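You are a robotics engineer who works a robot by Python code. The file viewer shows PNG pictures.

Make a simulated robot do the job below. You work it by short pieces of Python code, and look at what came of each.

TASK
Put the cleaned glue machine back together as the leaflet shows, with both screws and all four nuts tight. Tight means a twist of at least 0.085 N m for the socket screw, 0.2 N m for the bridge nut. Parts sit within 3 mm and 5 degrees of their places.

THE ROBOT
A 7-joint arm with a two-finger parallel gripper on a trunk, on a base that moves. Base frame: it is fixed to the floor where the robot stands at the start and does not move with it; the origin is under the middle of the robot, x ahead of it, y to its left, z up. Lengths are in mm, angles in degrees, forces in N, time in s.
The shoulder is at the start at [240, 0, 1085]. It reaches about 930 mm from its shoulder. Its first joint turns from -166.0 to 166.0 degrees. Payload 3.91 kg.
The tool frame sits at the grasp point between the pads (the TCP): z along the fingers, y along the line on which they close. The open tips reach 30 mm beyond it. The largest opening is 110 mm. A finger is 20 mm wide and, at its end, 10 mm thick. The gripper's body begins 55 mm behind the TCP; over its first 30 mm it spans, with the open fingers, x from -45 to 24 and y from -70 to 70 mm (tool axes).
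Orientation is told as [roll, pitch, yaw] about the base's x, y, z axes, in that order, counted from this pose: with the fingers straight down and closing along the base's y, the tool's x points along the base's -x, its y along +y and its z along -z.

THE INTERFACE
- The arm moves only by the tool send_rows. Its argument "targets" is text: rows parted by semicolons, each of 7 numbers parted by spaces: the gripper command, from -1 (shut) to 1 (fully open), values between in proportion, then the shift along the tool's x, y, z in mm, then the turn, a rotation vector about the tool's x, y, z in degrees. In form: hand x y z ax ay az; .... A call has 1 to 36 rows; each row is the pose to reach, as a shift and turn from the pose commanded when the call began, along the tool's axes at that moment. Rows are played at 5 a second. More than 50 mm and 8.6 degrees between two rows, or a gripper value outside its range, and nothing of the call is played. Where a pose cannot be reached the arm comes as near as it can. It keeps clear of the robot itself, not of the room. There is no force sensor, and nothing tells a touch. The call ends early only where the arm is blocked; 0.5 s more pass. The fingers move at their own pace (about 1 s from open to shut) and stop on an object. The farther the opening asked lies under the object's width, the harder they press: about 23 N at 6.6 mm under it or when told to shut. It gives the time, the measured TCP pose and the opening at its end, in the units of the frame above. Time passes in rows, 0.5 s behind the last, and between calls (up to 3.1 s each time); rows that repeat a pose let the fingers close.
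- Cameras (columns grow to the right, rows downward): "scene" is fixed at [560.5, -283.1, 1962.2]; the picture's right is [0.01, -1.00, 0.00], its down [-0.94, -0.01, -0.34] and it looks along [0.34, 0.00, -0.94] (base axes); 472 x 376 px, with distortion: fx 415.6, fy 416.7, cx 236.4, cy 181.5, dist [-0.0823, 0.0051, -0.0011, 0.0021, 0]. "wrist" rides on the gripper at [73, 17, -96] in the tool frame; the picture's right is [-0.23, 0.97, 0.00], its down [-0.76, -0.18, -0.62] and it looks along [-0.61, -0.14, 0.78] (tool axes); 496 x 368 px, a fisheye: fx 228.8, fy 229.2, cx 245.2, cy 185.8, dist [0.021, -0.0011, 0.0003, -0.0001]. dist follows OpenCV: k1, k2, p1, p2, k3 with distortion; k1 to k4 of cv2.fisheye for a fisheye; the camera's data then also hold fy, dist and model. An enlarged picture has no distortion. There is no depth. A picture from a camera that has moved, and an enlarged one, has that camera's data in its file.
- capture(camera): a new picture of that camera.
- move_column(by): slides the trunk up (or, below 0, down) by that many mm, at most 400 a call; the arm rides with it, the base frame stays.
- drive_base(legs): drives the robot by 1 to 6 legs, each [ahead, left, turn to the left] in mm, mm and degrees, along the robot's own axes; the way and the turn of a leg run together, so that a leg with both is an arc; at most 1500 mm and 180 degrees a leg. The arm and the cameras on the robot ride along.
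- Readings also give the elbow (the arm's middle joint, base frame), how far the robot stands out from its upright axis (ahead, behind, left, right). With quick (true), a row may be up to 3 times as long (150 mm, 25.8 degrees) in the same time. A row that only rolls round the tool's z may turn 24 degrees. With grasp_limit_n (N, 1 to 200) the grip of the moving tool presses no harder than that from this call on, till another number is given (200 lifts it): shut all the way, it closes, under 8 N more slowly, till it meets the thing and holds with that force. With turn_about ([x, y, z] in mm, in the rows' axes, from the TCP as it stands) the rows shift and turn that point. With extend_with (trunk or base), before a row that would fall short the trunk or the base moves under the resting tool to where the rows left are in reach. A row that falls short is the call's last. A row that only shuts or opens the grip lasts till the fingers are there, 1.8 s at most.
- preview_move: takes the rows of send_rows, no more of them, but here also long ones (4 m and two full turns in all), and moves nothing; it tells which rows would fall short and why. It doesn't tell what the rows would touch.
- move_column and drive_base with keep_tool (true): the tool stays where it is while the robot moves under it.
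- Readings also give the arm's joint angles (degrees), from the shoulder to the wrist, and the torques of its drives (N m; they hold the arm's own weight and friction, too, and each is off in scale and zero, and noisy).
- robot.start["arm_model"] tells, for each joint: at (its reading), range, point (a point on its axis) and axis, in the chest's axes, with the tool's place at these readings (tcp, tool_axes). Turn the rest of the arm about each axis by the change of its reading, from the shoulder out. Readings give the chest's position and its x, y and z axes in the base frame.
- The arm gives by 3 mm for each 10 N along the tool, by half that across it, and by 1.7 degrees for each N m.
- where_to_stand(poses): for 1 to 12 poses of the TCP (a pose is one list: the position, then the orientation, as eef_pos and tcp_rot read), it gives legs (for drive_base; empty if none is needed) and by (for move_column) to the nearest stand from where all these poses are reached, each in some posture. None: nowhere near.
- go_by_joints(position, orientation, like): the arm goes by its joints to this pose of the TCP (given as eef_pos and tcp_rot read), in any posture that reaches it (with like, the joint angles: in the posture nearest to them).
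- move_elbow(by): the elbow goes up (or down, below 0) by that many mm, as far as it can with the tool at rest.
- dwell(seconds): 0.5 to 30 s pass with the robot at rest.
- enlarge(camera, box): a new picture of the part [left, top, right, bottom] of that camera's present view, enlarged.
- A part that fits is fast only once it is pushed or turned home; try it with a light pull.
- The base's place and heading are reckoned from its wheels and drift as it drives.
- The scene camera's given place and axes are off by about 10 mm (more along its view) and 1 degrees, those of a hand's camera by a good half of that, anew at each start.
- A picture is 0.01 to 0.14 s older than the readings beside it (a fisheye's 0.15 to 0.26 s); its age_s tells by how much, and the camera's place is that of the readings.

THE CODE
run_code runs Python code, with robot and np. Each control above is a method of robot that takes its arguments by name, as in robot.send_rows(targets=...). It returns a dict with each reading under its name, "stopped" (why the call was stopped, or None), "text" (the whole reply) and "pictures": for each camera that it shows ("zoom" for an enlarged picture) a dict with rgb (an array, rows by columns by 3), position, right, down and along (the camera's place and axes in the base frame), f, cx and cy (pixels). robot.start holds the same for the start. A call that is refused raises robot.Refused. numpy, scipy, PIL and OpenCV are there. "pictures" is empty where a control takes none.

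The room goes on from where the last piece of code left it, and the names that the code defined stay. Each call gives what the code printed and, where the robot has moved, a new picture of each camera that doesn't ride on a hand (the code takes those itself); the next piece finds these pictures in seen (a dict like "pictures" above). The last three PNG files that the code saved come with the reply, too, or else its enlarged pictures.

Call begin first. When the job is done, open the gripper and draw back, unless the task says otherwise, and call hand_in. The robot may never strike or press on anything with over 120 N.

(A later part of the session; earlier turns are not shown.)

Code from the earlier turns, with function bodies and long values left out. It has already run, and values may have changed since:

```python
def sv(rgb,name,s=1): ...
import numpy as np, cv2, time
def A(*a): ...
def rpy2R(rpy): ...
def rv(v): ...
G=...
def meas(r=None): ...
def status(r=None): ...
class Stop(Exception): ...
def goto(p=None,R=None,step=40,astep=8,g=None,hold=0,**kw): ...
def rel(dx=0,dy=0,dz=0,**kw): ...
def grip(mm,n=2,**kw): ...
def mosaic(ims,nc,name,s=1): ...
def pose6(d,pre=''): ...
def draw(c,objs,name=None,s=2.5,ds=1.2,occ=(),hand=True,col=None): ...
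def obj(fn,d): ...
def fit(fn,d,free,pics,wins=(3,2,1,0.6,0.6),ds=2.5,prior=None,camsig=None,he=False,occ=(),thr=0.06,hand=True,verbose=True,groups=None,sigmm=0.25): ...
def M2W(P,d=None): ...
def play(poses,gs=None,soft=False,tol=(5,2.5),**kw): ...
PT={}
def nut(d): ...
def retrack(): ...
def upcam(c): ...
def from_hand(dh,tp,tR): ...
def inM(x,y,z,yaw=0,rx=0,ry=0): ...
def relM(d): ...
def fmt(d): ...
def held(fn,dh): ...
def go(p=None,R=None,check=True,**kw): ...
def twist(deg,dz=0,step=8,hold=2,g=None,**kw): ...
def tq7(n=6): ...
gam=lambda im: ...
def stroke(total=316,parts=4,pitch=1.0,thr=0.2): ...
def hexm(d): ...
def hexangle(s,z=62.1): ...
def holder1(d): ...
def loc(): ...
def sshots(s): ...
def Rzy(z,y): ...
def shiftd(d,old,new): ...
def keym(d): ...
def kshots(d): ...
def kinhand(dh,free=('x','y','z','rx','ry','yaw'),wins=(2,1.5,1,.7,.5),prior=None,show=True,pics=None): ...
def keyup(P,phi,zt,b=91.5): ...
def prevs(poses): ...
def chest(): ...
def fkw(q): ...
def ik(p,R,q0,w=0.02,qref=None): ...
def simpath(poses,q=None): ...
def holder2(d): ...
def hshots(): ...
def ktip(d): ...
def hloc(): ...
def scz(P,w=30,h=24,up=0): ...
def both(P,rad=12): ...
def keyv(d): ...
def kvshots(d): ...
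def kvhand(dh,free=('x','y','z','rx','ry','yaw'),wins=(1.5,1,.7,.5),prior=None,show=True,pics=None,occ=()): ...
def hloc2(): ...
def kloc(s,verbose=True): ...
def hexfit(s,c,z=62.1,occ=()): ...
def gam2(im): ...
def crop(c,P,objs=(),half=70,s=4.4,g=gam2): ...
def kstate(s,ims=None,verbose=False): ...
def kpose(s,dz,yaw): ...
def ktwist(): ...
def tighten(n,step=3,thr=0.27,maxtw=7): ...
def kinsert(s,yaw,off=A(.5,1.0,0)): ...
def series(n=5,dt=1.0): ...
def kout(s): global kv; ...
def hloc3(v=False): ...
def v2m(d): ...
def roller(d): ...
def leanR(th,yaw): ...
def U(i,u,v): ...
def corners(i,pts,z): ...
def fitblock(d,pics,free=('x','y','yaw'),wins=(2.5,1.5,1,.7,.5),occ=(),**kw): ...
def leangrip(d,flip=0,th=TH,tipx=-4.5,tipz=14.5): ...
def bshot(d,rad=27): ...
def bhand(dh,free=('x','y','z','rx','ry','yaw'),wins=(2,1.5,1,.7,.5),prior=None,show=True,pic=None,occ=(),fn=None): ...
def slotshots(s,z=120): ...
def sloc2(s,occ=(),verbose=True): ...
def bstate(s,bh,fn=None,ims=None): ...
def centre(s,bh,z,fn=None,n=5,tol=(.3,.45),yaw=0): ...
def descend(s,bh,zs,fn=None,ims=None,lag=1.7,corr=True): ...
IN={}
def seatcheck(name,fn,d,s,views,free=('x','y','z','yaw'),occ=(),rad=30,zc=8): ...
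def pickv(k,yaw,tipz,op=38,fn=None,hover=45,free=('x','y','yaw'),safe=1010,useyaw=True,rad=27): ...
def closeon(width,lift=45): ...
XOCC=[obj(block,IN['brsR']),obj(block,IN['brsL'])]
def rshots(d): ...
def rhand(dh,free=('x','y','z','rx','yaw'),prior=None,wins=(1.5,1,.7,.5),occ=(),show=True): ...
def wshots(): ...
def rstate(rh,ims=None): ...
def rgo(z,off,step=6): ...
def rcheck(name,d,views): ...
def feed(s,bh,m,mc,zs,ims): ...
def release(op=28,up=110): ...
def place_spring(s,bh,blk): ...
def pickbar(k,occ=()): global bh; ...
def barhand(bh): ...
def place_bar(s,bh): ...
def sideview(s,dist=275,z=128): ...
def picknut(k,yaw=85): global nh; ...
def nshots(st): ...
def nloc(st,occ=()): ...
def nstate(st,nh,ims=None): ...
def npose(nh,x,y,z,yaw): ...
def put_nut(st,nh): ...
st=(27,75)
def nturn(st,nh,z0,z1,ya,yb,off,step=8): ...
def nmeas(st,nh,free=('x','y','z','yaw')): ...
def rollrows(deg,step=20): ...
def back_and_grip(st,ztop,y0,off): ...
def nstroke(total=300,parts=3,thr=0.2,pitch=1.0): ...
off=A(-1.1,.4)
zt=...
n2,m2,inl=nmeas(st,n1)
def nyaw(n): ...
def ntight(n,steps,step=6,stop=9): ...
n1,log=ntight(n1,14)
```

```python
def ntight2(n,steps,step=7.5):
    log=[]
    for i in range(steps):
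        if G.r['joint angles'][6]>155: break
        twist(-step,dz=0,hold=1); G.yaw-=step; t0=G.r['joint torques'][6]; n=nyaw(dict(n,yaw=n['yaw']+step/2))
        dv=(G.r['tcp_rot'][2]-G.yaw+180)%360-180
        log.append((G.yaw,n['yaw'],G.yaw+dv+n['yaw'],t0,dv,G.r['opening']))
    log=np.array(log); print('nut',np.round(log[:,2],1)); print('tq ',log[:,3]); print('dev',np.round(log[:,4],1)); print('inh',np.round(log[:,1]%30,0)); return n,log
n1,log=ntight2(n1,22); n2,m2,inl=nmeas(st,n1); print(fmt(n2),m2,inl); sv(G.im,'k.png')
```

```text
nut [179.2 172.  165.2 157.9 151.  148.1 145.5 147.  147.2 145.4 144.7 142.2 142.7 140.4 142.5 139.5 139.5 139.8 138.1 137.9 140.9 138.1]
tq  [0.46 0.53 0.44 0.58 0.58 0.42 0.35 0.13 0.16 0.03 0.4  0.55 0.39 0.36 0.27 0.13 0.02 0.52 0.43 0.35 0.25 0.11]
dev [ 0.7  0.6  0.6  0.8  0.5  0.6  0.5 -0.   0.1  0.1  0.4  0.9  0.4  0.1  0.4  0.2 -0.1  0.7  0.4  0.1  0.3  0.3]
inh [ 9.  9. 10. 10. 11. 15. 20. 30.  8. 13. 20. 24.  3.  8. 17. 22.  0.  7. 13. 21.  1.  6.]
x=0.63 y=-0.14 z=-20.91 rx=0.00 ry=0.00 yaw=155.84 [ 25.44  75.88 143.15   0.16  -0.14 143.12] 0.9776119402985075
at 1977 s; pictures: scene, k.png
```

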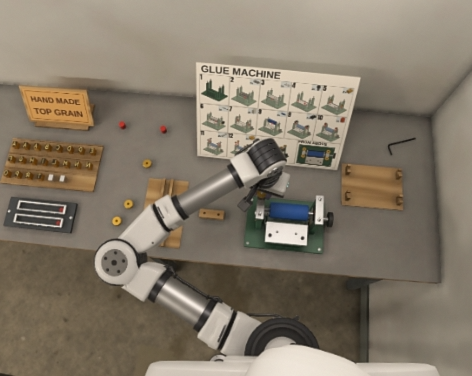

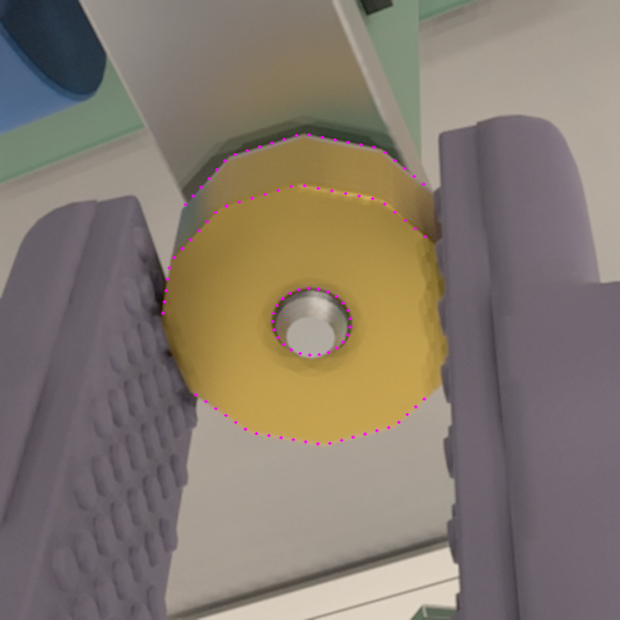

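```python
def nut_off(st,name):
    grip(34,4); G.contact=False; rel(dz=18,step=5); rel(dz=40,step=20,hold=2); retrack()
    IN[name]=dict(PT['nutD'],**inM(st[0],st[1],142)); XOCC.append(obj(nut,IN[name]))
    goto(G.p,85,hold=2); retrack()
nut_off(st,'nut1'); print(status())
def start_nut(k,st):
    global nh
    go([870,-200,1025],85,step=35); picknut(k); ims=[G.im]
    y0=(275 if st[1]>0 else 250)+(5 if st[0]<0 else 0)
    go(A(G.p[0],G.p[1],1020),step=30); mid=(G.p+M2W([st[0],st[1],0]))/2; go(A(mid[0],mid[1],1025),175,step=30)
    go(*npose(nh,st[0],st[1],195,y0),step=30); go(*npose(nh,st[0],st[1],175,y0),step=10); offs=[]; print(status())
    m,mc=nstate(st,nh); offs.append(m[:2]-mc[:2])
    for z in (168,163,160.5):
        off=-np.mean(offs,0); goto(*npose(nh,st[0]+off[0],st[1]+off[1],z,y0),step=3,hold=3); m,mc=nstate(st,nh); offs.append(m[:2]-mc[:2])
    G.contact=True; off=-np.mean(offs,0)
    for z in (158,156,154,151.5,149,147,145.7,144.7):
        goto(*npose(nh,st[0]+off[0],st[1]+off[1],z,y0),step=1.3,hold=3); im=[]; m,mc=nstate(st,nh,im)
        if m[2]-mc[2]>2.4 and m[2]>148: mosaic(im,1,'k.png'); raise Stop('stuck high')
    ims+=im; n2,m2,inl=nmeas(st,nh,('x','z')); print(fmt(n2),m2[:3],inl); nh.update(x=n2['x'],z=n2['z'],rx=0,ry=0,yaw=0)
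    if m2[2]>147.8: raise Stop('not down')
    z=145.0
    for ya in (y0,y0-100,y0-200):
        nturn(st,nh,z,z-.28,ya,ya-100,off); z-=.28; m,mc=nstate(st,nh)
    z1=m[2]; rel(dz=3.2,step=1,hold=3); print('light pull:'); m,mc=nstate(st,nh,ims); rel(dz=-2,hold=2)
    G.yaw=y0-300; G.off=off; G.y0=y0; mosaic(ims,3,'k.png'); return m[2]-z1<0.7
st=(-27,75); ok=start_nut('nutA',st); print(ok,status())
```

```text
t=1984 p=[ 877.7 -319.3 1030.8] rpy=[ 0.4 -0.1 85.1] dev=[-0.91 -0.19 -0.12]/0.41 open=33.9 q=[-70 111  76 123  65  90  39] tq=[-0.17 17.19 -6.94 -2.21  0.07  0.    0.13] 
x=887.62 y=62.30 z=813.30 yaw=95.67 0.8522167487684729
x=0.58(0.18) y=1.68(0.06) z=-23.26(0.33) | med 0.08 inl 0.79 n [156]
x=0.52(0.18) y=0.69(0.06) z=-22.35(0.33) | med 0.08 inl 0.79 n [156]
x=0.47(0.18) y=-0.30(0.07) z=-22.37(0.33) | med 0.09 inl 0.77 n [155]
t=1998 p=[887.   62.7 833.8] rpy=[ 0.1  0.2 95.6] dev=[ 0.95 -0.54 -0.51]/0.23 open=24.7 q=[-92  88  95  90  91  85  86] tq=[-0.11 27.02 -8.01 -0.25 -0.04 -0.01  0.07] 
x=-0.10(0.21) y=-0.42(0.09) z=-22.95(0.38) rx=-0.03(0.36) ry=0.46(0.43) yaw=-0.08(1.08) | med 0.09 inl 0.71 n [121]
t=2009 p=[ 827.3 -314.4 1007.1] rpy=[  0.1   0.1 -80.3] dev=[ 0.97  0.53 -0.6 ]/0.32 open=24.7 q=[ -77  112   76  134   65   85 -158] tq=[-0.04 15.94 -6.23 -1.99  0.02 -0.02  0.08] 
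nut [  1.19   0.08 175.06] [0.17 0.61] cmd [  0.02   0.02 174.98] inl 0.64 [171, 318] q7 -158 tq7 0.08
nut [ -0.03  -0.24 168.17] [0.01 0.68] cmd [ -1.17  -0.06 168.  ] inl 0.67 [186, 313] q7 -158 tq7 0.10
nut [  0.01  -1.34 163.06] [0.01 0.7 ] cmd [ -1.16   0.06 163.  ] inl 0.68 [183, 312] q7 -159 tq7 0.07
nut [ -0.05  -0.31 160.17] [0.01 0.69] cmd [ -1.16   0.5  160.5 ] inl 0.69 [189, 314] q7 -159 tq7 0.06
nut [  0.05  -0.34 157.97] [0.06 0.73] cmd [ -1.15   0.58 158.  ] inl 0.70 [189, 308] q7 -159 tq7 0.05
nut [ -0.05  -0.38 156.8 ] [0.07 0.72] cmd [ -1.15   0.58 156.  ] inl 0.69 [195, 313] q7 -159 tq7 0.02
nut [  0.25  -0.82 155.24] [0.06 0.64] cmd [ -1.15   0.58 154.  ] inl 0.67 [192, 310] q7 -159 tq7 0.06
nut [  0.33  -0.9  152.04] [0.03 0.49] cmd [ -1.15   0.58 151.5 ] inl 0.67 [197, 321] q7 -159 tq7 0.05
nut [  0.25  -0.96 149.18] [0.06 0.5 ] cmd [ -1.15   0.58 149.  ] inl 0.70 [203, 318] q7 -159 tq7 0.05
nut [  0.3   -0.94 147.58] [0.04 0.53] cmd [ -1.15   0.58 147.  ] inl 0.67 [205, 320] q7 -159 tq7 0.06
nut [  0.27  -0.94 146.65] [0.05 0.54] cmd [ -1.15   0.58 145.7 ] inl 0.69 [203, 319] q7 -159 tq7 0.07
nut [  0.21  -0.95 145.6 ] [0.07 0.46] cmd [ -1.15   0.58 144.7 ] inl 0.66 [217, 331] q7 -159 tq7 0.06
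x=-0.88 y=-0.42 z=-21.27 rx=-0.03 ry=0.46 yaw=-0.08 [-26.92  74.77 147.4 ] 0.7761194029850746
nut [ -0.47   0.26 145.12] [0.09 0.1 ] cmd [ -1.15   0.58 144.72] inl 0.88 [42, 173] q7 -63 tq7 0.03
nut [  0.42   0.72 144.52] [-0.38  0.14] cmd [ -1.15   0.58 144.44] inl 0.80 [171, 229] q7 36 tq7 0.08
nut [  0.62  -0.21 144.18] [-0.04 -0.41] cmd [ -1.15   0.58 144.16] inl 0.77 [245, 344] q7 136 tq7 0.14
light pull:
nut [  0.55  -0.21 144.13] [-0.04 -0.21] cmd [ -1.15   0.58 147.36] inl 0.79 [230, 334] q7 136 tq7 0.05
True t=2033 p=[ 826.1 -315.7  975.2] rpy=[  0.1  -0.3 -20.2] dev=[ 0.34 -1.55 -1.2 ]/0.37 open=24.7 q=[-73  94  76 136  77  96 136] tq=[-0.83 19.53 -7.23 -1.59  0.26  0.44  0.06]
at 2033 s; pictures: scene, k.png
```

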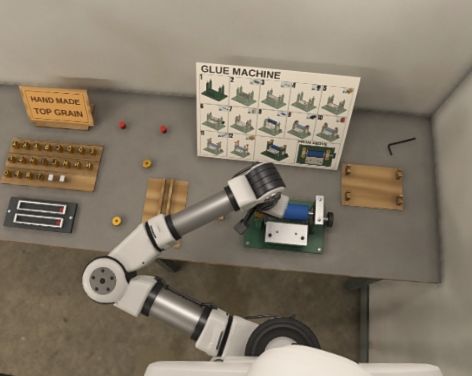

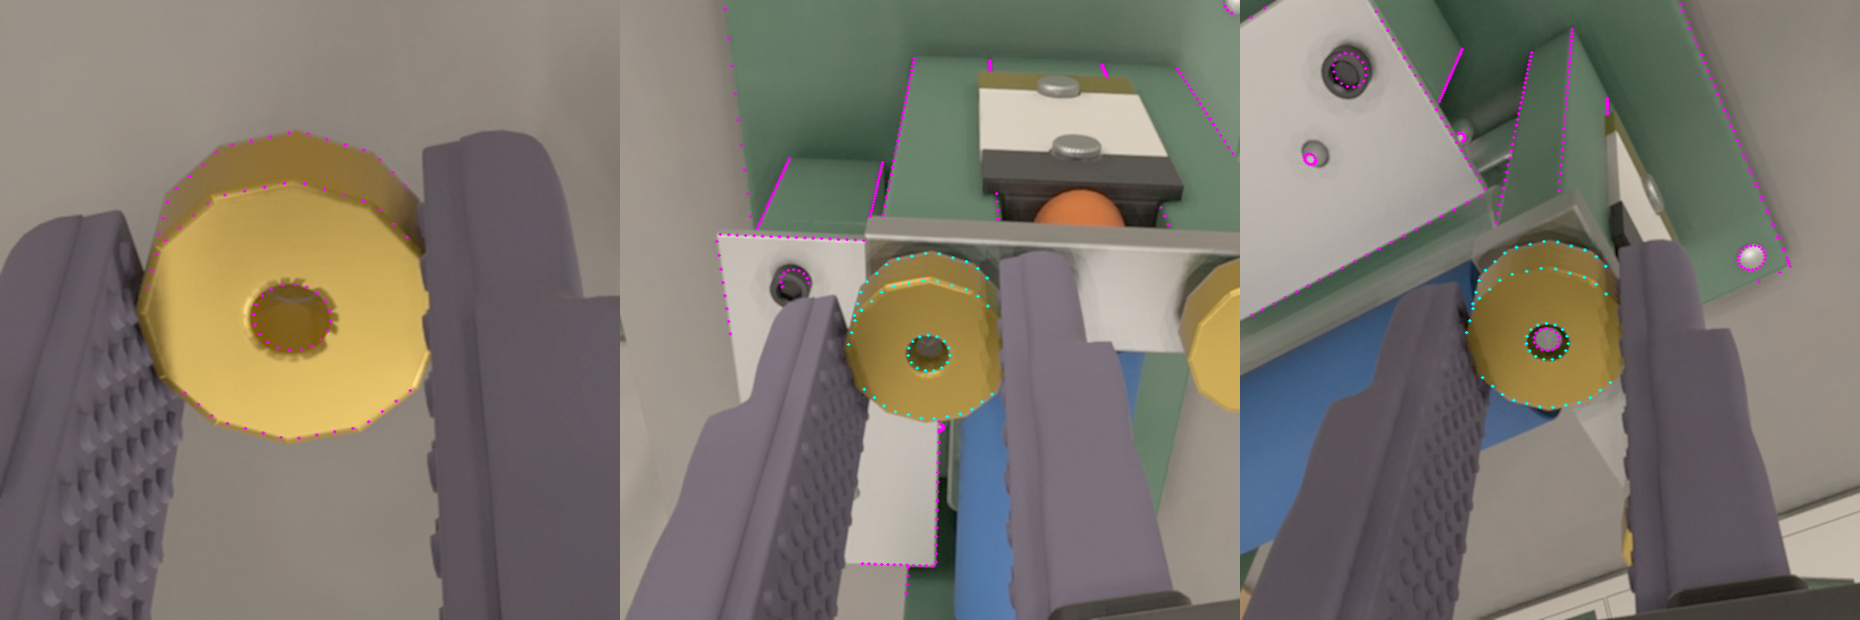

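```python
def run_nut(st,zt=145.3):
    off=G.off
    for k in range(9):
        n1,m=back_and_grip(st,zt,G.y0-5,off); zt=m[2]
        if nstroke(parts=3 if zt>144.2 else 6): print('resistance'); break
        zt-=.83
    else: raise Stop('no resistance')
    return zt
def finish_nut(st,zt=142.3,y=None):
    n1,m=back_and_grip(st,zt,y or G.y0-15,G.off); n1=nyaw(dict(n1,yaw=0,y=0)); logs=[]
    for i in range(9):
        n1,log=ntight2(n1,4); logs.append(log); L=np.concatenate(logs)
        if G.r['joint angles'][6]>150: break
        if len(L)>=8 and L[-8,2]-L[-1,2]<9 and (L[:,3]>.46).sum()>=2: break
    print('turned %.0f, peak torques'%(L[0,2]-L[-1,2]),np.sort(L[:,3])[::-1][:4]); n2,m2,inl=nmeas(st,n1); print(m2[:3],inl); sv(G.im,'k.png'); return L
zt=run_nut(st); L=finish_nut(st)
```

```text
regrip: in hand 0.19 0.32 -19.68 yaw 5.8 inl 0.99 | top z 146.16 | open 23.7 q7 -160
  stroke tq [0.08 0.16 0.17] q7 135 open 23.2
  regrip: in hand -0.24 1.31 -21.21 yaw 13.1 inl 0.99 | top z 145.38 | open 23.7 q7 -168
  stroke tq [0.15 0.14 0.15] q7 127 open 22.9
  regrip: in hand 0.15 0.74 -21.31 yaw 6.4 inl 0.99 | top z 144.05 | open 24.4 q7 -161
  stroke tq [0.09 0.01 0.1  0.07 0.1  0.1 ] q7 134 open 24.4
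  regrip: in hand -0.08 0.33 -20.71 yaw 7.3 inl 0.95 | top z 143.46 | open 23.3 q7 -162
  stroke tq [0.14 0.07 0.15 0.19 0.13 0.11] q7 134 open 23.0
  regrip: in hand 0.33 0.83 -20.88 yaw -14.8 inl 0.98 | top z 142.59 | open 23.5 q7 -141
  stroke tq [0.33] q7 -93 open 23.1
resistance
  regrip: in hand 0.36 0.26 -21.40 yaw 14.1 inl 0.98 | top z 142.45 | open 24.5 q7 -159
nut [277.1 274.5 275.5 272.9]
tq  [0.2  0.01 0.31 0.36]
dev [ 0.1 -0.2  0.3  0.5]
inh [ 5. 11. 19. 23.]
nut [266.4 258.9 252.  245. ]
tq  [0.53 0.47 0.51 0.59]
dev [0.7 0.4 0.7 0.7]
inh [24. 24. 25. 25.]
nut [242.  239.4 239.3 236.4]
tq  [0.39 0.34 0.27 0.13]
dev [ 0.5  0.3 -0.  -0. ]
inh [30.  5. 13. 17.]
nut [238.8 236.9 236.1 233.3]
tq  [0.08 0.29 0.49 0.36]
dev [0.1 0.2 0.7 0.4]
inh [27.  3.  9. 14.]
turned 44, peak torques [0.59 0.53 0.51 0.49]
[-26.83  74.68 142.57] 0.8776978417266187
at 2123 s; pictures: scene, k.png
```

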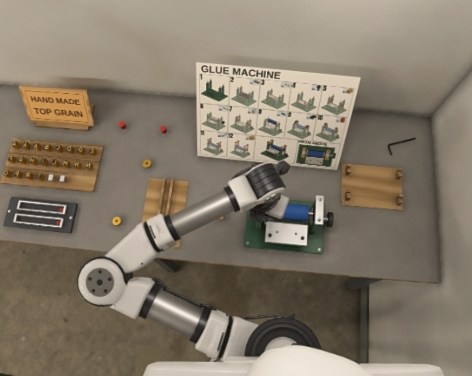

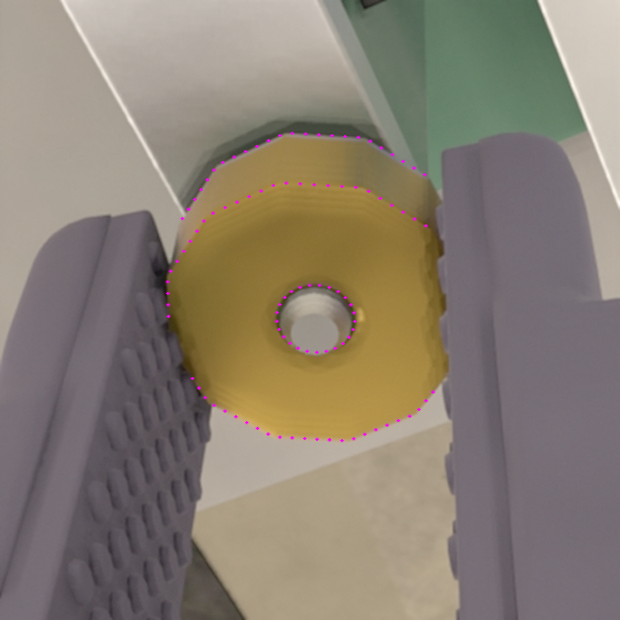

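```python
nut_off(st,'nut2'); print(status())
def start_nut(k,st,y0):
    global nh
    go([870,-200,1025],85,step=35); picknut(k); ims=[G.im]
    go(A(G.p[0],G.p[1],1030),step=30); mid=(G.p+M2W([st[0],st[1],0]))/2; go(A(mid[0],mid[1],1030),165,step=30)
    go(*npose(nh,st[0],st[1],198,y0),step=30); go(*npose(nh,st[0],st[1],175,y0),step=10); offs=[]; print(status())
    m,mc=nstate(st,nh); offs.append(m[:2]-mc[:2])
    for z in (168,163,160.5):
        off=-np.mean(offs,0); goto(*npose(nh,st[0]+off[0],st[1]+off[1],z,y0),step=3,hold=3); m,mc=nstate(st,nh); offs.append(m[:2]-mc[:2])
    G.contact=True; off=-np.mean(offs,0)
    for z in (158,156,154,151.5,149,147,145.7,144.7):
        goto(*npose(nh,st[0]+off[0],st[1]+off[1],z,y0),step=1.3,hold=3); im=[]; m,mc=nstate(st,nh,im)
        if m[2]-mc[2]>2.4 and m[2]>148: mosaic(im,1,'k.png'); G.off=off; raise Stop('stuck high')
    ims+=im; n2,m2,inl=nmeas(st,nh,('x','z')); print(fmt(n2),m2[:3],inl); nh.update(x=n2['x'],z=n2['z'],rx=0,ry=0,yaw=0)
    G.off=off; G.y0=y0
    if m2[2]>147.9: mosaic(ims,2,'k.png'); raise Stop('not down')
    z=145.0
    for ya in (y0,y0-100,y0-200):
        nturn(st,nh,z,z-.28,ya,ya-100,off); z-=.28; m,mc=nstate(st,nh)
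    z1=m[2]; rel(dz=3.2,step=1,hold=3); print('light pull:'); m,mc=nstate(st,nh,ims); rel(dz=-2,hold=2)
    G.yaw=y0-300; mosaic(ims,3,'k.png'); return m[2]-z1<0.7
st=(27,-75); ok=start_nut('nutC',st,250); print(ok,status())
```

```text
t=2129 p=[ 824.3 -313.7 1031.3] rpy=[-0.2  0.  84.7] dev=[-0.41  0.49  0.16]/0.35 open=34.2 q=[-74  99  70 134  69  98  32] tq=[-0.1  18.19 -5.73 -2.34 -0.07 -0.05  0.03] 
x=835.33 y=91.42 z=813.30 yaw=99.03 0.7980295566502463
x=0.51(0.18) y=0.25(0.06) z=-22.49(0.31) | med 0.09 inl 0.78 n [156]
x=-0.56(0.17) y=0.46(0.06) z=-21.66(0.31) | med 0.08 inl 0.79 n [156]
x=0.78(0.18) y=0.11(0.06) z=-22.50(0.31) | med 0.09 inl 0.80 n [153]
t=2143 p=[836.9  92.6 833.6] rpy=[ 0.   0.2 99.1] dev=[ 2.09  0.73 -0.73]/0.22 open=23.2 q=[-99  86  95  92  95  85  87] tq=[-0.05 26.62 -7.79  0.15 -0.06 -0.06  0.09] 
x=-0.10(0.23) y=-0.35(0.10) z=-22.28(0.43) rx=0.08(0.37) ry=0.29(0.47) yaw=-2.33(1.30) | med 0.16 inl 0.66 n [112]
t=2153 p=[ 866.4 -469.3 1004.9] rpy=[   0.1   -0.1 -110.3] dev=[-0.59 -0.11 -2.09]/0.32 open=23.2 q=[ -46  108   82  124   70   86 -149] tq=[ 0.12 18.5  -6.94 -1.74 -0.02  0.02  0.07] 
nut [ -0.23  -0.94 174.66] [0.24 0.09] cmd [ -0.11   0.02 174.94] inl 0.79 [179, 268] q7 -149 tq7 0.07
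nut [  0.01   0.67 167.52] [0.25 0.09] cmd [  0.12   0.96 168.  ] inl 0.79 [156, 244] q7 -149 tq7 0.09
nut [ -0.04   0.74 162.77] [0.25 0.1 ] cmd [  0.12   0.63 163.  ] inl 0.78 [152, 239] q7 -149 tq7 0.14
nut [  0.11  -0.31 160.59] [0.23 0.1 ] cmd [  0.13   0.38 160.5 ] inl 0.82 [146, 236] q7 -149 tq7 0.08
nut [  0.2   -0.23 158.22] [0.22 0.07] cmd [  0.1    0.46 158.  ] inl 0.81 [146, 235] q7 -149 tq7 0.06
nut [  0.3   -0.2  156.44] [0.2  0.08] cmd [  0.1    0.46 156.  ] inl 0.83 [149, 234] q7 -149 tq7 0.11
nut [  0.26  -0.16 155.73] [0.29 0.12] cmd [  0.1    0.46 154.  ] inl 0.78 [145, 231] q7 -149 tq7 0.07
nut [  0.29  -0.24 155.59] [0.33 0.11] cmd [  0.1    0.46 151.5 ] inl 0.81 [146, 233] q7 -149 tq7 0.10
Traceback (most recent call last):
  File "code181", line 22, in <module>
    st=(27,-75); ok=start_nut('nutC',st,250); print(ok,status())
                    ~~~~~~~~~^^^^^^^^^^^^^^^
  File "code181", line 13, in start_nut
    if m[2]-mc[2]>2.4 and m[2]>148: mosaic(im,1,'k.png'); G.off=off; raise Stop('stuck high')
                                                                     ^^^^^^^^^^^^^^^^^^^^^^^^
Stop: stuck high
at 2161 s; pictures: scene, k.png
```

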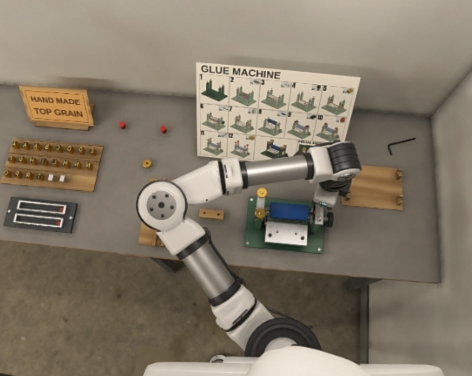

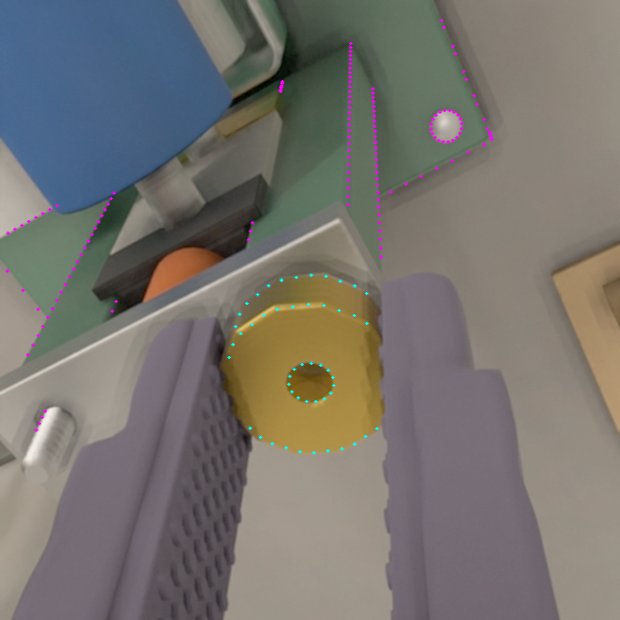

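```python
y0=250; goto(*npose(nh,st[0]+G.off[0],st[1]+G.off[1],160,y0),step=2,hold=3)
base=dict(PT['nutD']); 
for d0 in (nh,dict(nh,x=-.8,z=-21),dict(nh,x=-.8,z=-21,yaw=-9)):
    pic=bshot(dict(from_hand(nh,G.p,G.R),h=0),20)
    o=fit(nut,dict(d0,D=base['D'],t=base['t'],r=base['r'],rx=0,ry=0),['x','y','z','yaw'],[upcam(pic)],wins=(1.5,1,.7,.5,.4),ds=.8,thr=.04,sigmm=.15,prior={'x':1,'y':1,'z':1.5,'yaw':20})
print({k:PT['nutC'][k] for k in 'Dtr'},{k:base[k] for k in 'Dtr'})
sv(draw(dict(o['cams'][0],rgb=gam(pic['rgb'])),[obj(nut,o['d'])],None,2,ds=1.2),'k.png')
```

```text
x=-1.28(0.19) y=-0.26(0.09) z=-20.41(0.34) yaw=-7.57(1.12) | med 0.06 inl 0.92 n [131]
x=-1.40(0.18) y=-0.23(0.09) z=-20.21(0.33) yaw=-7.59(1.12) | med 0.05 inl 0.91 n [132]
x=-1.38(0.18) y=-0.23(0.09) z=-20.24(0.33) yaw=-7.68(1.12) | med 0.05 inl 0.92 n [131]
{'D': 24.7, 't': 9.1, 'r': 3.28} {'D': np.float64(24.719298210999256), 't': np.float64(9.128609695946214), 'r': np.float64(3.2818970392085345)}
at 2163 s; pictures: scene, k.png
```

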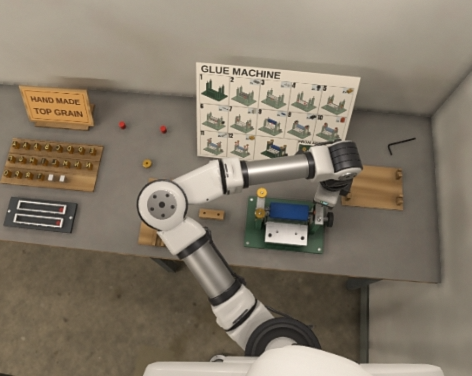

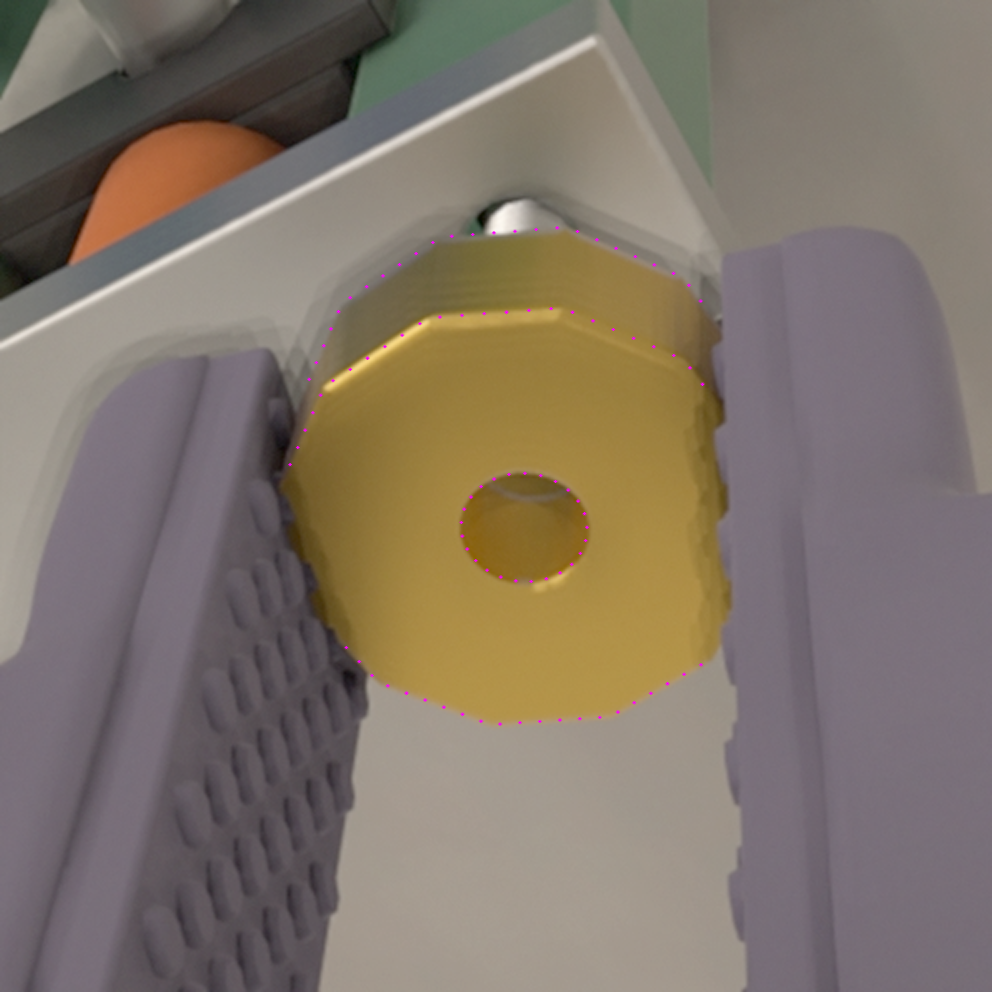

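```python
nh.update(x=-1.05,y=-.23,z=-20.9,rx=0,ry=0,yaw=-7.6)
def lower_and_start(st,y0,off):
    ims=[]
    for z in (160,158,156,154,151.5,149,147,145.7,144.7):
        goto(*npose(nh,st[0]+off[0],st[1]+off[1],z,y0),step=1.3,hold=3); im=[]; m,mc=nstate(st,nh,im)
        if m[2]-mc[2]>2.2 and m[2]>148.5: mosaic(im,1,'k.png'); raise Stop('stuck high')
    ims+=im; n2,m2,inl=nmeas(st,nh,('x','z')); print(fmt(n2),m2[:3],inl)
    G.off=off; G.y0=y0
    if m2[2]>148.2: mosaic(ims,2,'k.png'); raise Stop('not down')
    z=145.0
    for ya in (y0,y0-100,y0-200):
        nturn(st,nh,z,z-.28,ya,ya-100,off); z-=.28; m,mc=nstate(st,nh)
    z1=m[2]; rel(dz=3.2,step=1,hold=3); print('light pull:'); m,mc=nstate(st,nh,ims); rel(dz=-2,hold=2)
    G.yaw=y0-300; mosaic(ims,2,'k.png'); return m[2]-z1<0.7
ok=lower_and_start(st,250,A(-.2,.5)); print(ok,status())
```

```text
nut [ -0.42  -0.73 159.42] [ 0.18 -0.2 ] cmd [ -0.2   0.5 160. ] inl 0.80 [151, 237] q7 -149 tq7 0.10
nut [ -0.17  -0.66 157.82] [ 0.15 -0.19] cmd [ -0.2   0.5 158. ] inl 0.83 [149, 233] q7 -149 tq7 0.05
nut [ -0.2   -0.13 156.05] [ 0.17 -0.16] cmd [ -0.2   0.5 156. ] inl 0.81 [147, 233] q7 -149 tq7 0.10
nut [ -0.02  -0.18 154.02] [ 0.13 -0.17] cmd [ -0.2   0.5 154. ] inl 0.81 [147, 229] q7 -149 tq7 0.08
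nut [  0.06  -0.07 151.75] [ 0.14 -0.21] cmd [ -0.2   0.5 151.5] inl 0.81 [143, 227] q7 -150 tq7 0.07
nut [  0.02  -0.13 149.11] [ 0.15 -0.14] cmd [ -0.2   0.5 149. ] inl 0.80 [141, 225] q7 -150 tq7 0.08
nut [  0.15  -0.02 147.4 ] [ 0.14 -0.18] cmd [ -0.2   0.5 147. ] inl 0.81 [142, 224] q7 -150 tq7 0.04
nut [ -0.33  -0.61 145.14] [ 0.02 -0.06] cmd [ -0.2   0.5 145.7] inl 0.84 [142, 222] q7 -150 tq7 0.02
nut [ -0.23  -0.54 145.05] [-0.02 -0.14] cmd [ -0.2   0.5 144.7] inl 0.84 [157, 237] q7 -150 tq7 0.10
x=-1.44 y=-0.23 z=-20.21 rx=0.00 ry=0.00 yaw=-7.60 [ 26.78 -75.25 145.81] 0.9772727272727273
nut [ -0.58   0.34 144.72] [ 0.06 -0.14] cmd [ -0.2    0.5  144.72] inl 0.67 [196, 256] q7 -52 tq7 0.08
nut [  0.37   0.41 144.63] [ 0.01 -0.21] cmd [ -0.2    0.5  144.44] inl 0.69 [113, 371] q7 48 tq7 0.09
nut [ -0.11   0.89 143.83] [-0.09 -0.28] cmd [ -0.2    0.5  144.16] inl 0.69 [41, 152] q7 147 tq7 -0.01
light pull:
nut [  0.4   -0.05 144.8 ] [-0.03 -0.25] cmd [ -0.2    0.5  147.36] inl 0.82 [50, 218] q7 147 tq7 0.03
False t=2184 p=[ 867.9 -468.5  975.1] rpy=[ -0.1  -0.2 -50.2] dev=[ 0.41  0.65 -0.93]/0.30 open=23.2 q=[-43  91  79 126  83  98 147] tq=[-2.18 21.17 -7.68 -1.7   0.66  0.37  0.05]
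at 2184 s; pictures: scene, k.png
```

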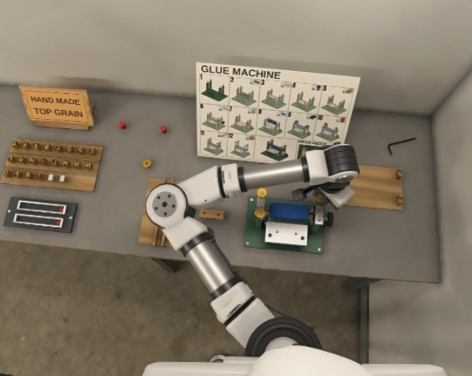

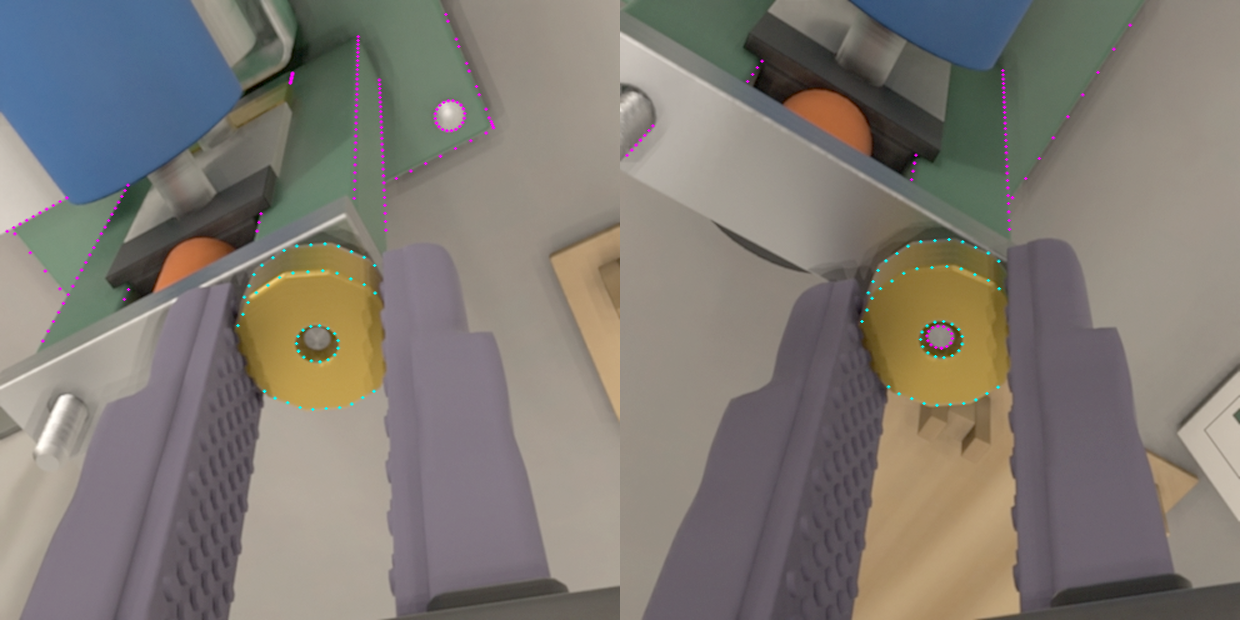

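```python
G.off=A(-.5,.5); G.y0=248
zt=run_nut(st); L=finish_nut(st)
```

```text
regrip: in hand 0.14 0.02 -20.90 yaw -0.7 inl 0.98 | top z 144.99 | open 24.4 q7 -142
  stroke tq [0.14 0.1  0.14] q7 154 open 24.4
  regrip: in hand -0.16 -0.27 -20.13 yaw -0.5 inl 0.96 | top z 144.40 | open 23.8 q7 -142
  stroke tq [0.2  0.06 0.12] q7 154 open 23.2
  regrip: in hand -0.64 -0.09 -20.97 yaw 7.0 inl 0.96 | top z 143.33 | open 23.8 q7 -150
  stroke tq [0.09 0.08 0.09 0.05 0.02 0.16] q7 147 open 22.9
  regrip: in hand -0.56 -0.07 -21.01 yaw 0.3 inl 0.91 | top z 142.58 | open 24.6 q7 -142
  stroke tq [0.06 0.13 0.14 0.17 0.16 0.23] q7 154 open 22.9
resistance
  regrip: in hand -0.52 -0.15 -21.67 yaw 1.9 inl 0.91 | top z 142.09 | open 24.7 q7 -133
nut [232.7 231.8 231.5 225.6]
tq  [0.18 0.02 0.29 0.39]
dev [0.3 0.  0.4 0.1]
inh [ 7. 14. 21. 22.]
nut [218.5 211.5 204.4 197.4]
tq  [0.38 0.41 0.49 0.38]
dev [0.3 0.2 0.5 0.4]
inh [23. 23. 23. 24.]
nut [190.2 184.1 177.5 170.3]
tq  [0.44 0.49 0.52 0.57]
dev [0.4 0.5 0.6 0.5]
inh [24. 26. 26. 27.]
nut [161.2 154.1 151.  153.4]
tq  [0.62 0.5  0.41 0.27]
dev [0.6 0.8 0.6 0.2]
inh [25. 25. 30. 10.]
nut [150.1 149.7 149.4 150.7]
tq  [ 0.23  0.05 -0.07  0.52]
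dev [ 0.1 -0.1 -0.2  0.8]
inh [14. 22. 29.  7.]
nut [146.4 145.2 144.4 144.6]
tq  [0.35 0.39 0.32 0.19]
dev [0.7 0.6 0.3 0.1]
inh [10. 17. 24.  1.]
turned 88, peak torques [0.62 0.57 0.52 0.52]
[ 26.98 -74.94 142.05] 0.9285714285714286
at 2267 s; pictures: scene, k.png
```

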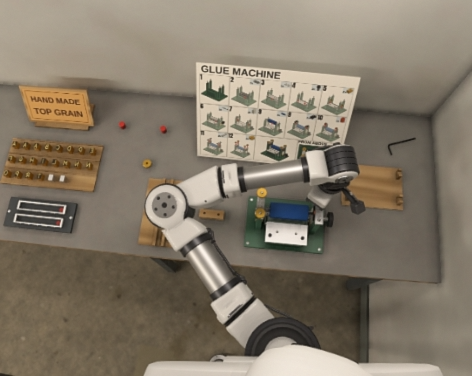

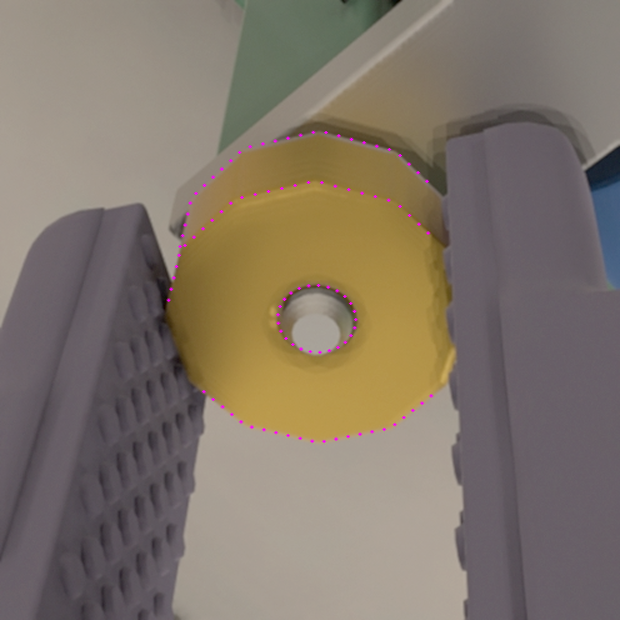

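```python
nut_off(st,'nut3'); print(status())
st=(-27,-75); y0=245
go([870,-200,1028],85,step=35); picknut('nutB')
go(A(G.p[0],G.p[1],1030),step=30); go([900,-230,1030],165,step=30)
go(*npose(nh,st[0],st[1],198,y0),step=30); go(*npose(nh,st[0],st[1],172,y0),step=10); print(status())
n2,m2,inl=nmeas(st,nh); print(fmt(n2),inl)
if inl<.85: sv(G.im,'k.png'); raise Stop('poor fit')
nh.update(x=n2['x']+.25,y=n2['y'],z=n2['z']-.45,yaw=n2['yaw'],rx=0,ry=0); offs=[]
for z in (170,166,163,161):
    off=-np.mean(offs,0) if offs else A(-.5,.5); goto(*npose(nh,st[0]+off[0],st[1]+off[1],z,y0),step=3,hold=3); m,mc=nstate(st,nh); offs.append(m[:2]-mc[:2])
G.contact=True; ok=lower_and_start(st,y0,-np.mean(offs,0)); print(ok,G.off,status())
```

```text
t=2272 p=[ 866.3 -467.7 1031.6] rpy=[ 0.2 -0.2 85.2] dev=[-0.08  0.67  0.5 ]/0.34 open=34.6 q=[-45 106  76 122  69  93  15] tq=[ 0.23 19.04 -6.86 -2.22  0.02 -0.02  0.15] 
x=1013.76 y=16.95 z=813.30 yaw=73.63 0.9514563106796117
x=0.15(0.14) y=1.43(0.05) z=-20.57(0.26) | med 0.02 inl 0.96 n [156]
x=0.62(0.14) y=0.49(0.06) z=-20.76(0.26) | med 0.02 inl 0.97 n [156]
x=0.01(0.14) y=-0.46(0.06) z=-20.57(0.26) | med 0.03 inl 0.97 n [156]
t=2286 p=[1013.7   17.4  835. ] rpy=[ 0.2 -0.2 73.6] dev=[ 1.07 -0.5   0.65]/0.27 open=24.6 q=[-71  85  92  71  94  86 106] tq=[ 0.14 30.38 -7.04 -0.03 -0.05 -0.01  0.06] 
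x=0.74(0.19) y=-0.26(0.09) z=-21.36(0.35) rx=-0.05(0.35) ry=0.61(0.39) yaw=-0.05(1.00) | med 0.07 inl 0.93 n [119]
t=2297 p=[ 814.1 -464.4 1003. ] rpy=[  -0.1    0.  -115.1] dev=[ 0.54 -0.62 -0.06]/0.14 open=24.6 q=[ -49  110   79  133   68   84 -150] tq=[-0.04 16.73 -6.62 -2.21 -0.05  0.06  0.11] 
x=0.22 y=-0.12 z=-20.80 rx=-0.05 ry=0.61 yaw=-0.79 0.9084507042253521
nut [  0.13  -0.51 170.52] [-0.09 -0.04] cmd [ -0.5   0.5 170. ] inl 0.72 [124, 217] q7 -150 tq7 0.06
nut [  0.12  -0.6  166.69] [-0.09 -0.04] cmd [ -0.63   1.01 166.  ] inl 0.70 [121, 216] q7 -150 tq7 0.04
nut [  0.01   0.51 163.37] [-0.07 -0.03] cmd [ -0.7    1.31 163.  ] inl 0.71 [120, 211] q7 -150 tq7 0.07
nut [  0.13   0.57 161.63] [-0.09 -0.04] cmd [ -0.7    1.14 161.  ] inl 0.71 [116, 211] q7 -150 tq7 0.09
nut [  0.15   0.52 160.54] [-0.09 -0.03] cmd [ -0.73   1.   160.  ] inl 0.72 [115, 209] q7 -150 tq7 0.07
nut [ -0.38   0.52 157.81] [-0.1  -0.05] cmd [ -0.73   1.   158.  ] inl 0.72 [119, 210] q7 -150 tq7 0.08
nut [ -0.42   0.3  155.61] [-0.11 -0.04] cmd [ -0.73   1.   156.  ] inl 0.73 [119, 210] q7 -150 tq7 0.06
nut [ -0.38   0.38 154.49] [-0.09 -0.03] cmd [ -0.73   1.   154.  ] inl 0.74 [117, 210] q7 -150 tq7 0.13
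nut [ -0.27   0.37 151.8 ] [-0.1  -0.04] cmd [ -0.73   1.   151.5 ] inl 0.72 [121, 213] q7 -150 tq7 0.03
nut [ -0.19   0.44 150.16] [-0.09 -0.05] cmd [ -0.73   1.   149.  ] inl 0.72 [122, 216] q7 -150 tq7 0.08
nut [ -0.09   0.36 147.84] [-0.08 -0.07] cmd [ -0.73   1.   147.  ] inl 0.72 [122, 217] q7 -150 tq7 0.04
nut [ -0.02   0.01 146.28] [-0.07 -0.07] cmd [ -0.73   1.   145.7 ] inl 0.75 [126, 221] q7 -150 tq7 0.02
nut [  0.05   0.03 146.29] [-0.04 -0.02] cmd [ -0.73   1.   144.7 ] inl 0.78 [138, 236] q7 -150 tq7 0.03
x=0.38 y=-0.12 z=-21.18 rx=0.00 ry=0.00 yaw=-0.79 [-26.9  -74.89 146.4 ] 0.971830985915493
nut [ -0.19   0.18 145.69] [-0.17  0.11] cmd [ -0.73   1.   144.72] inl 0.79 [122, 221] q7 -54 tq7 0.08
nut [  0.22   0.34 145.1 ] [-0.02 -0.08] cmd [ -0.73   1.   144.44] inl 0.70 [202, 350] q7 45 tq7 0.10
nut [  0.16   0.22 145.46] [-0.01 -0.44] cmd [ -0.73   1.   144.16] inl 0.85 [140, 203] q7 145 tq7 0.10
light pull:
nut [  0.29   0.15 145.38] [-0.03 -0.38] cmd [ -0.73   1.   147.36] inl 0.88 [126, 186] q7 145 tq7 0.00
True [-0.73  1.  ] t=2322 p=[ 812.6 -462.7  977. ] rpy=[  0.   -0.5 -55. ] dev=[0.41 0.15 0.62]/0.50 open=24.6 q=[-46  92  76 135  79  98 145] tq=[-0.84 18.79 -6.59 -0.6  -0.64  0.54  0.05]
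at 2322 s; pictures: scene, k.png
```

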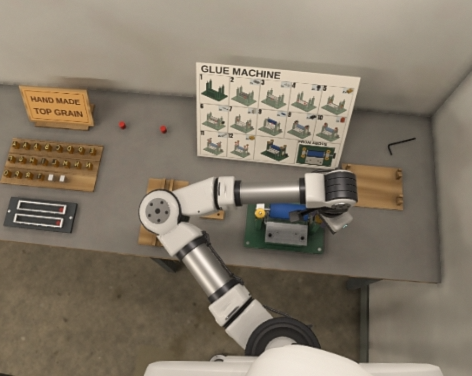

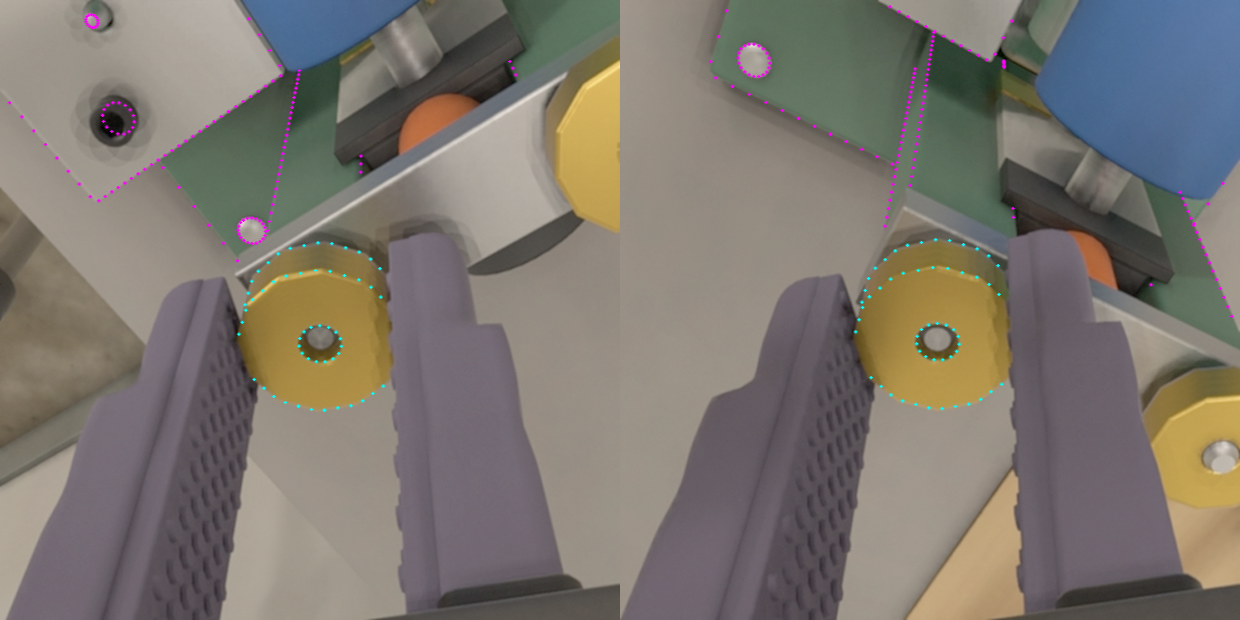

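```python
G.off=A(-.7,.7); G.y0=243
zt=run_nut(st); L=finish_nut(st)
```

```text
regrip: in hand -0.08 0.64 -21.17 yaw 8.2 inl 1.00 | top z 145.26 | open 23.8 q7 -152
  stroke tq [0.09 0.11 0.03] q7 144 open 23.0
  regrip: in hand -0.70 0.48 -20.50 yaw 14.9 inl 0.98 | top z 144.21 | open 23.4 q7 -159
  stroke tq [0.05 0.2  0.13] q7 137 open 22.9
  regrip: in hand -1.07 0.24 -21.23 yaw 7.9 inl 0.98 | top z 143.44 | open 24.4 q7 -152
  stroke tq [0.09 0.07 0.11 0.16 0.18 0.09] q7 144 open 24.4
  regrip: in hand -0.30 0.55 -21.06 yaw 9.3 inl 0.96 | top z 142.82 | open 23.6 q7 -153
  stroke tq [ 0.01  0.09 -0.06  0.05  0.19  0.25] q7 143 open 22.9
resistance
  regrip: in hand -0.87 -0.09 -21.03 yaw -3.1 inl 0.95 | top z 141.96 | open 24.0 q7 -133
nut [220.8 219.8 213.5 206.1]
tq  [-0.01  0.33  0.37  0.45]
dev [-0.2  0.6  0.5  0.4]
inh [1. 6. 7. 8.]
nut [199.  192.2 185.  177.9]
tq  [0.25 0.48 0.46 0.48]
dev [0.  0.5 0.6 0.5]
inh [9. 9. 9. 9.]
nut [170.6 163.3 155.9 149.2]
tq  [0.47 0.47 0.5  0.66]
dev [0.5 0.7 0.6 0.8]
inh [10. 10. 10. 10.]
nut [142.6 141.6 141.1 141.5]
tq  [0.36 0.33 0.23 0.18]
dev [0.5 0.4 0.2 0.3]
inh [12. 18. 25.  3.]
nut [141.6 144.9 140.8 140.3]
tq  [0.05 0.25 0.37 0.38]
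dev [0.  0.2 0.3 0.3]
inh [11. 22. 25.  2.]
turned 81, peak torques [0.66 0.5  0.48 0.48]
[-26.48 -76.57 143.08] 0.9428571428571428
at 2407 s; pictures: scene, k.png
```

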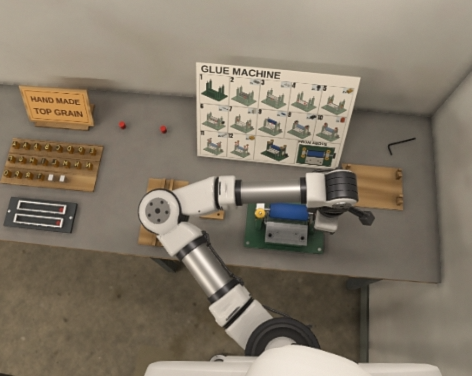

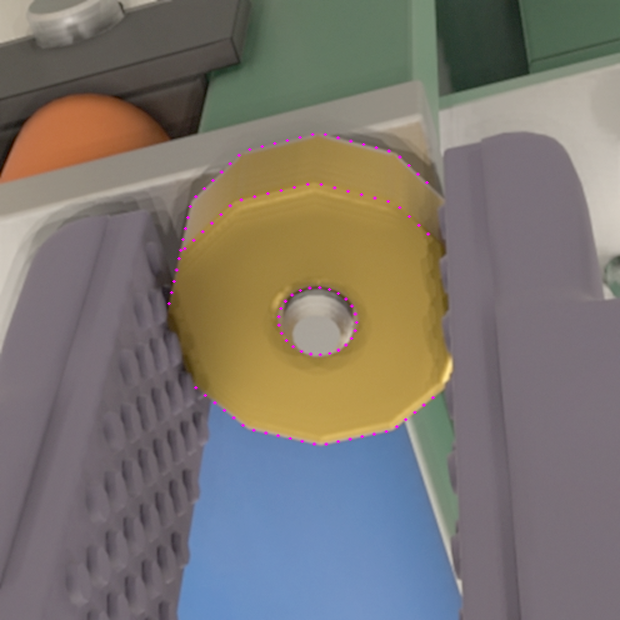

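```python
nut_off(st,'nut4')
def recheck(st,name,off,y=200):
    global XOCC
    keep=XOCC; t0=pose6(IN[name])[0]; XOCC=[o_ for o_ in XOCC if np.linalg.norm(o_[1]-t0)>.01]
    go(M2W([st[0]+off[0],st[1]+off[1],222]),y,step=30); go(M2W([st[0]+off[0],st[1]+off[1],175]),y,step=12); G.yaw=y
    n1,m=back_and_grip(st,142.3,y,off); n1=nyaw(dict(n1,yaw=0,y=0)); a0=G.r['tcp_rot'][2]%360+n1['yaw']
    n1,log=ntight2(n1,9); print(name,'moved %.1f, peak %.2f'%(a0-log[-3:,2].mean(),log[:,3].max()))
    grip(34,4); G.contact=False; rel(dz=18,step=5); rel(dz=40,step=20,hold=2); retrack(); XOCC=keep
recheck((27,-75),'nut3',A(-.6,.5)); recheck((27,75),'nut1',A(-1.1,.5)); recheck((-27,75),'nut2',A(-1.1,.6)); print(status())
```

```text
Traceback (most recent call last):
  File "code187", line 9, in <module>
    recheck((27,-75),'nut3',A(-.6,.5)); recheck((27,75),'nut1',A(-1.1,.5)); recheck((-27,75),'nut2',A(-1.1,.6)); print(status())
    ~~~~~~~^^^^^^^^^^^^^^^^^^^^^^^^^^^
  File "code187", line 6, in recheck
    n1,m=back_and_grip(st,142.3,y,off); n1=nyaw(dict(n1,yaw=0,y=0)); a0=G.r['tcp_rot'][2]%360+n1['yaw']
         ~~~~~~~~~~~~~^^^^^^^^^^^^^^^^
  File "code175", line 15, in back_and_grip
    ps=rollrows(y0-cur); play(ps+[ps[-1]]*2,tol=(9,6)); G.yaw=y0; retrack()
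                                  ~~^^^^
IndexError: list index out of range
at 2418 s; pictures: scene
```

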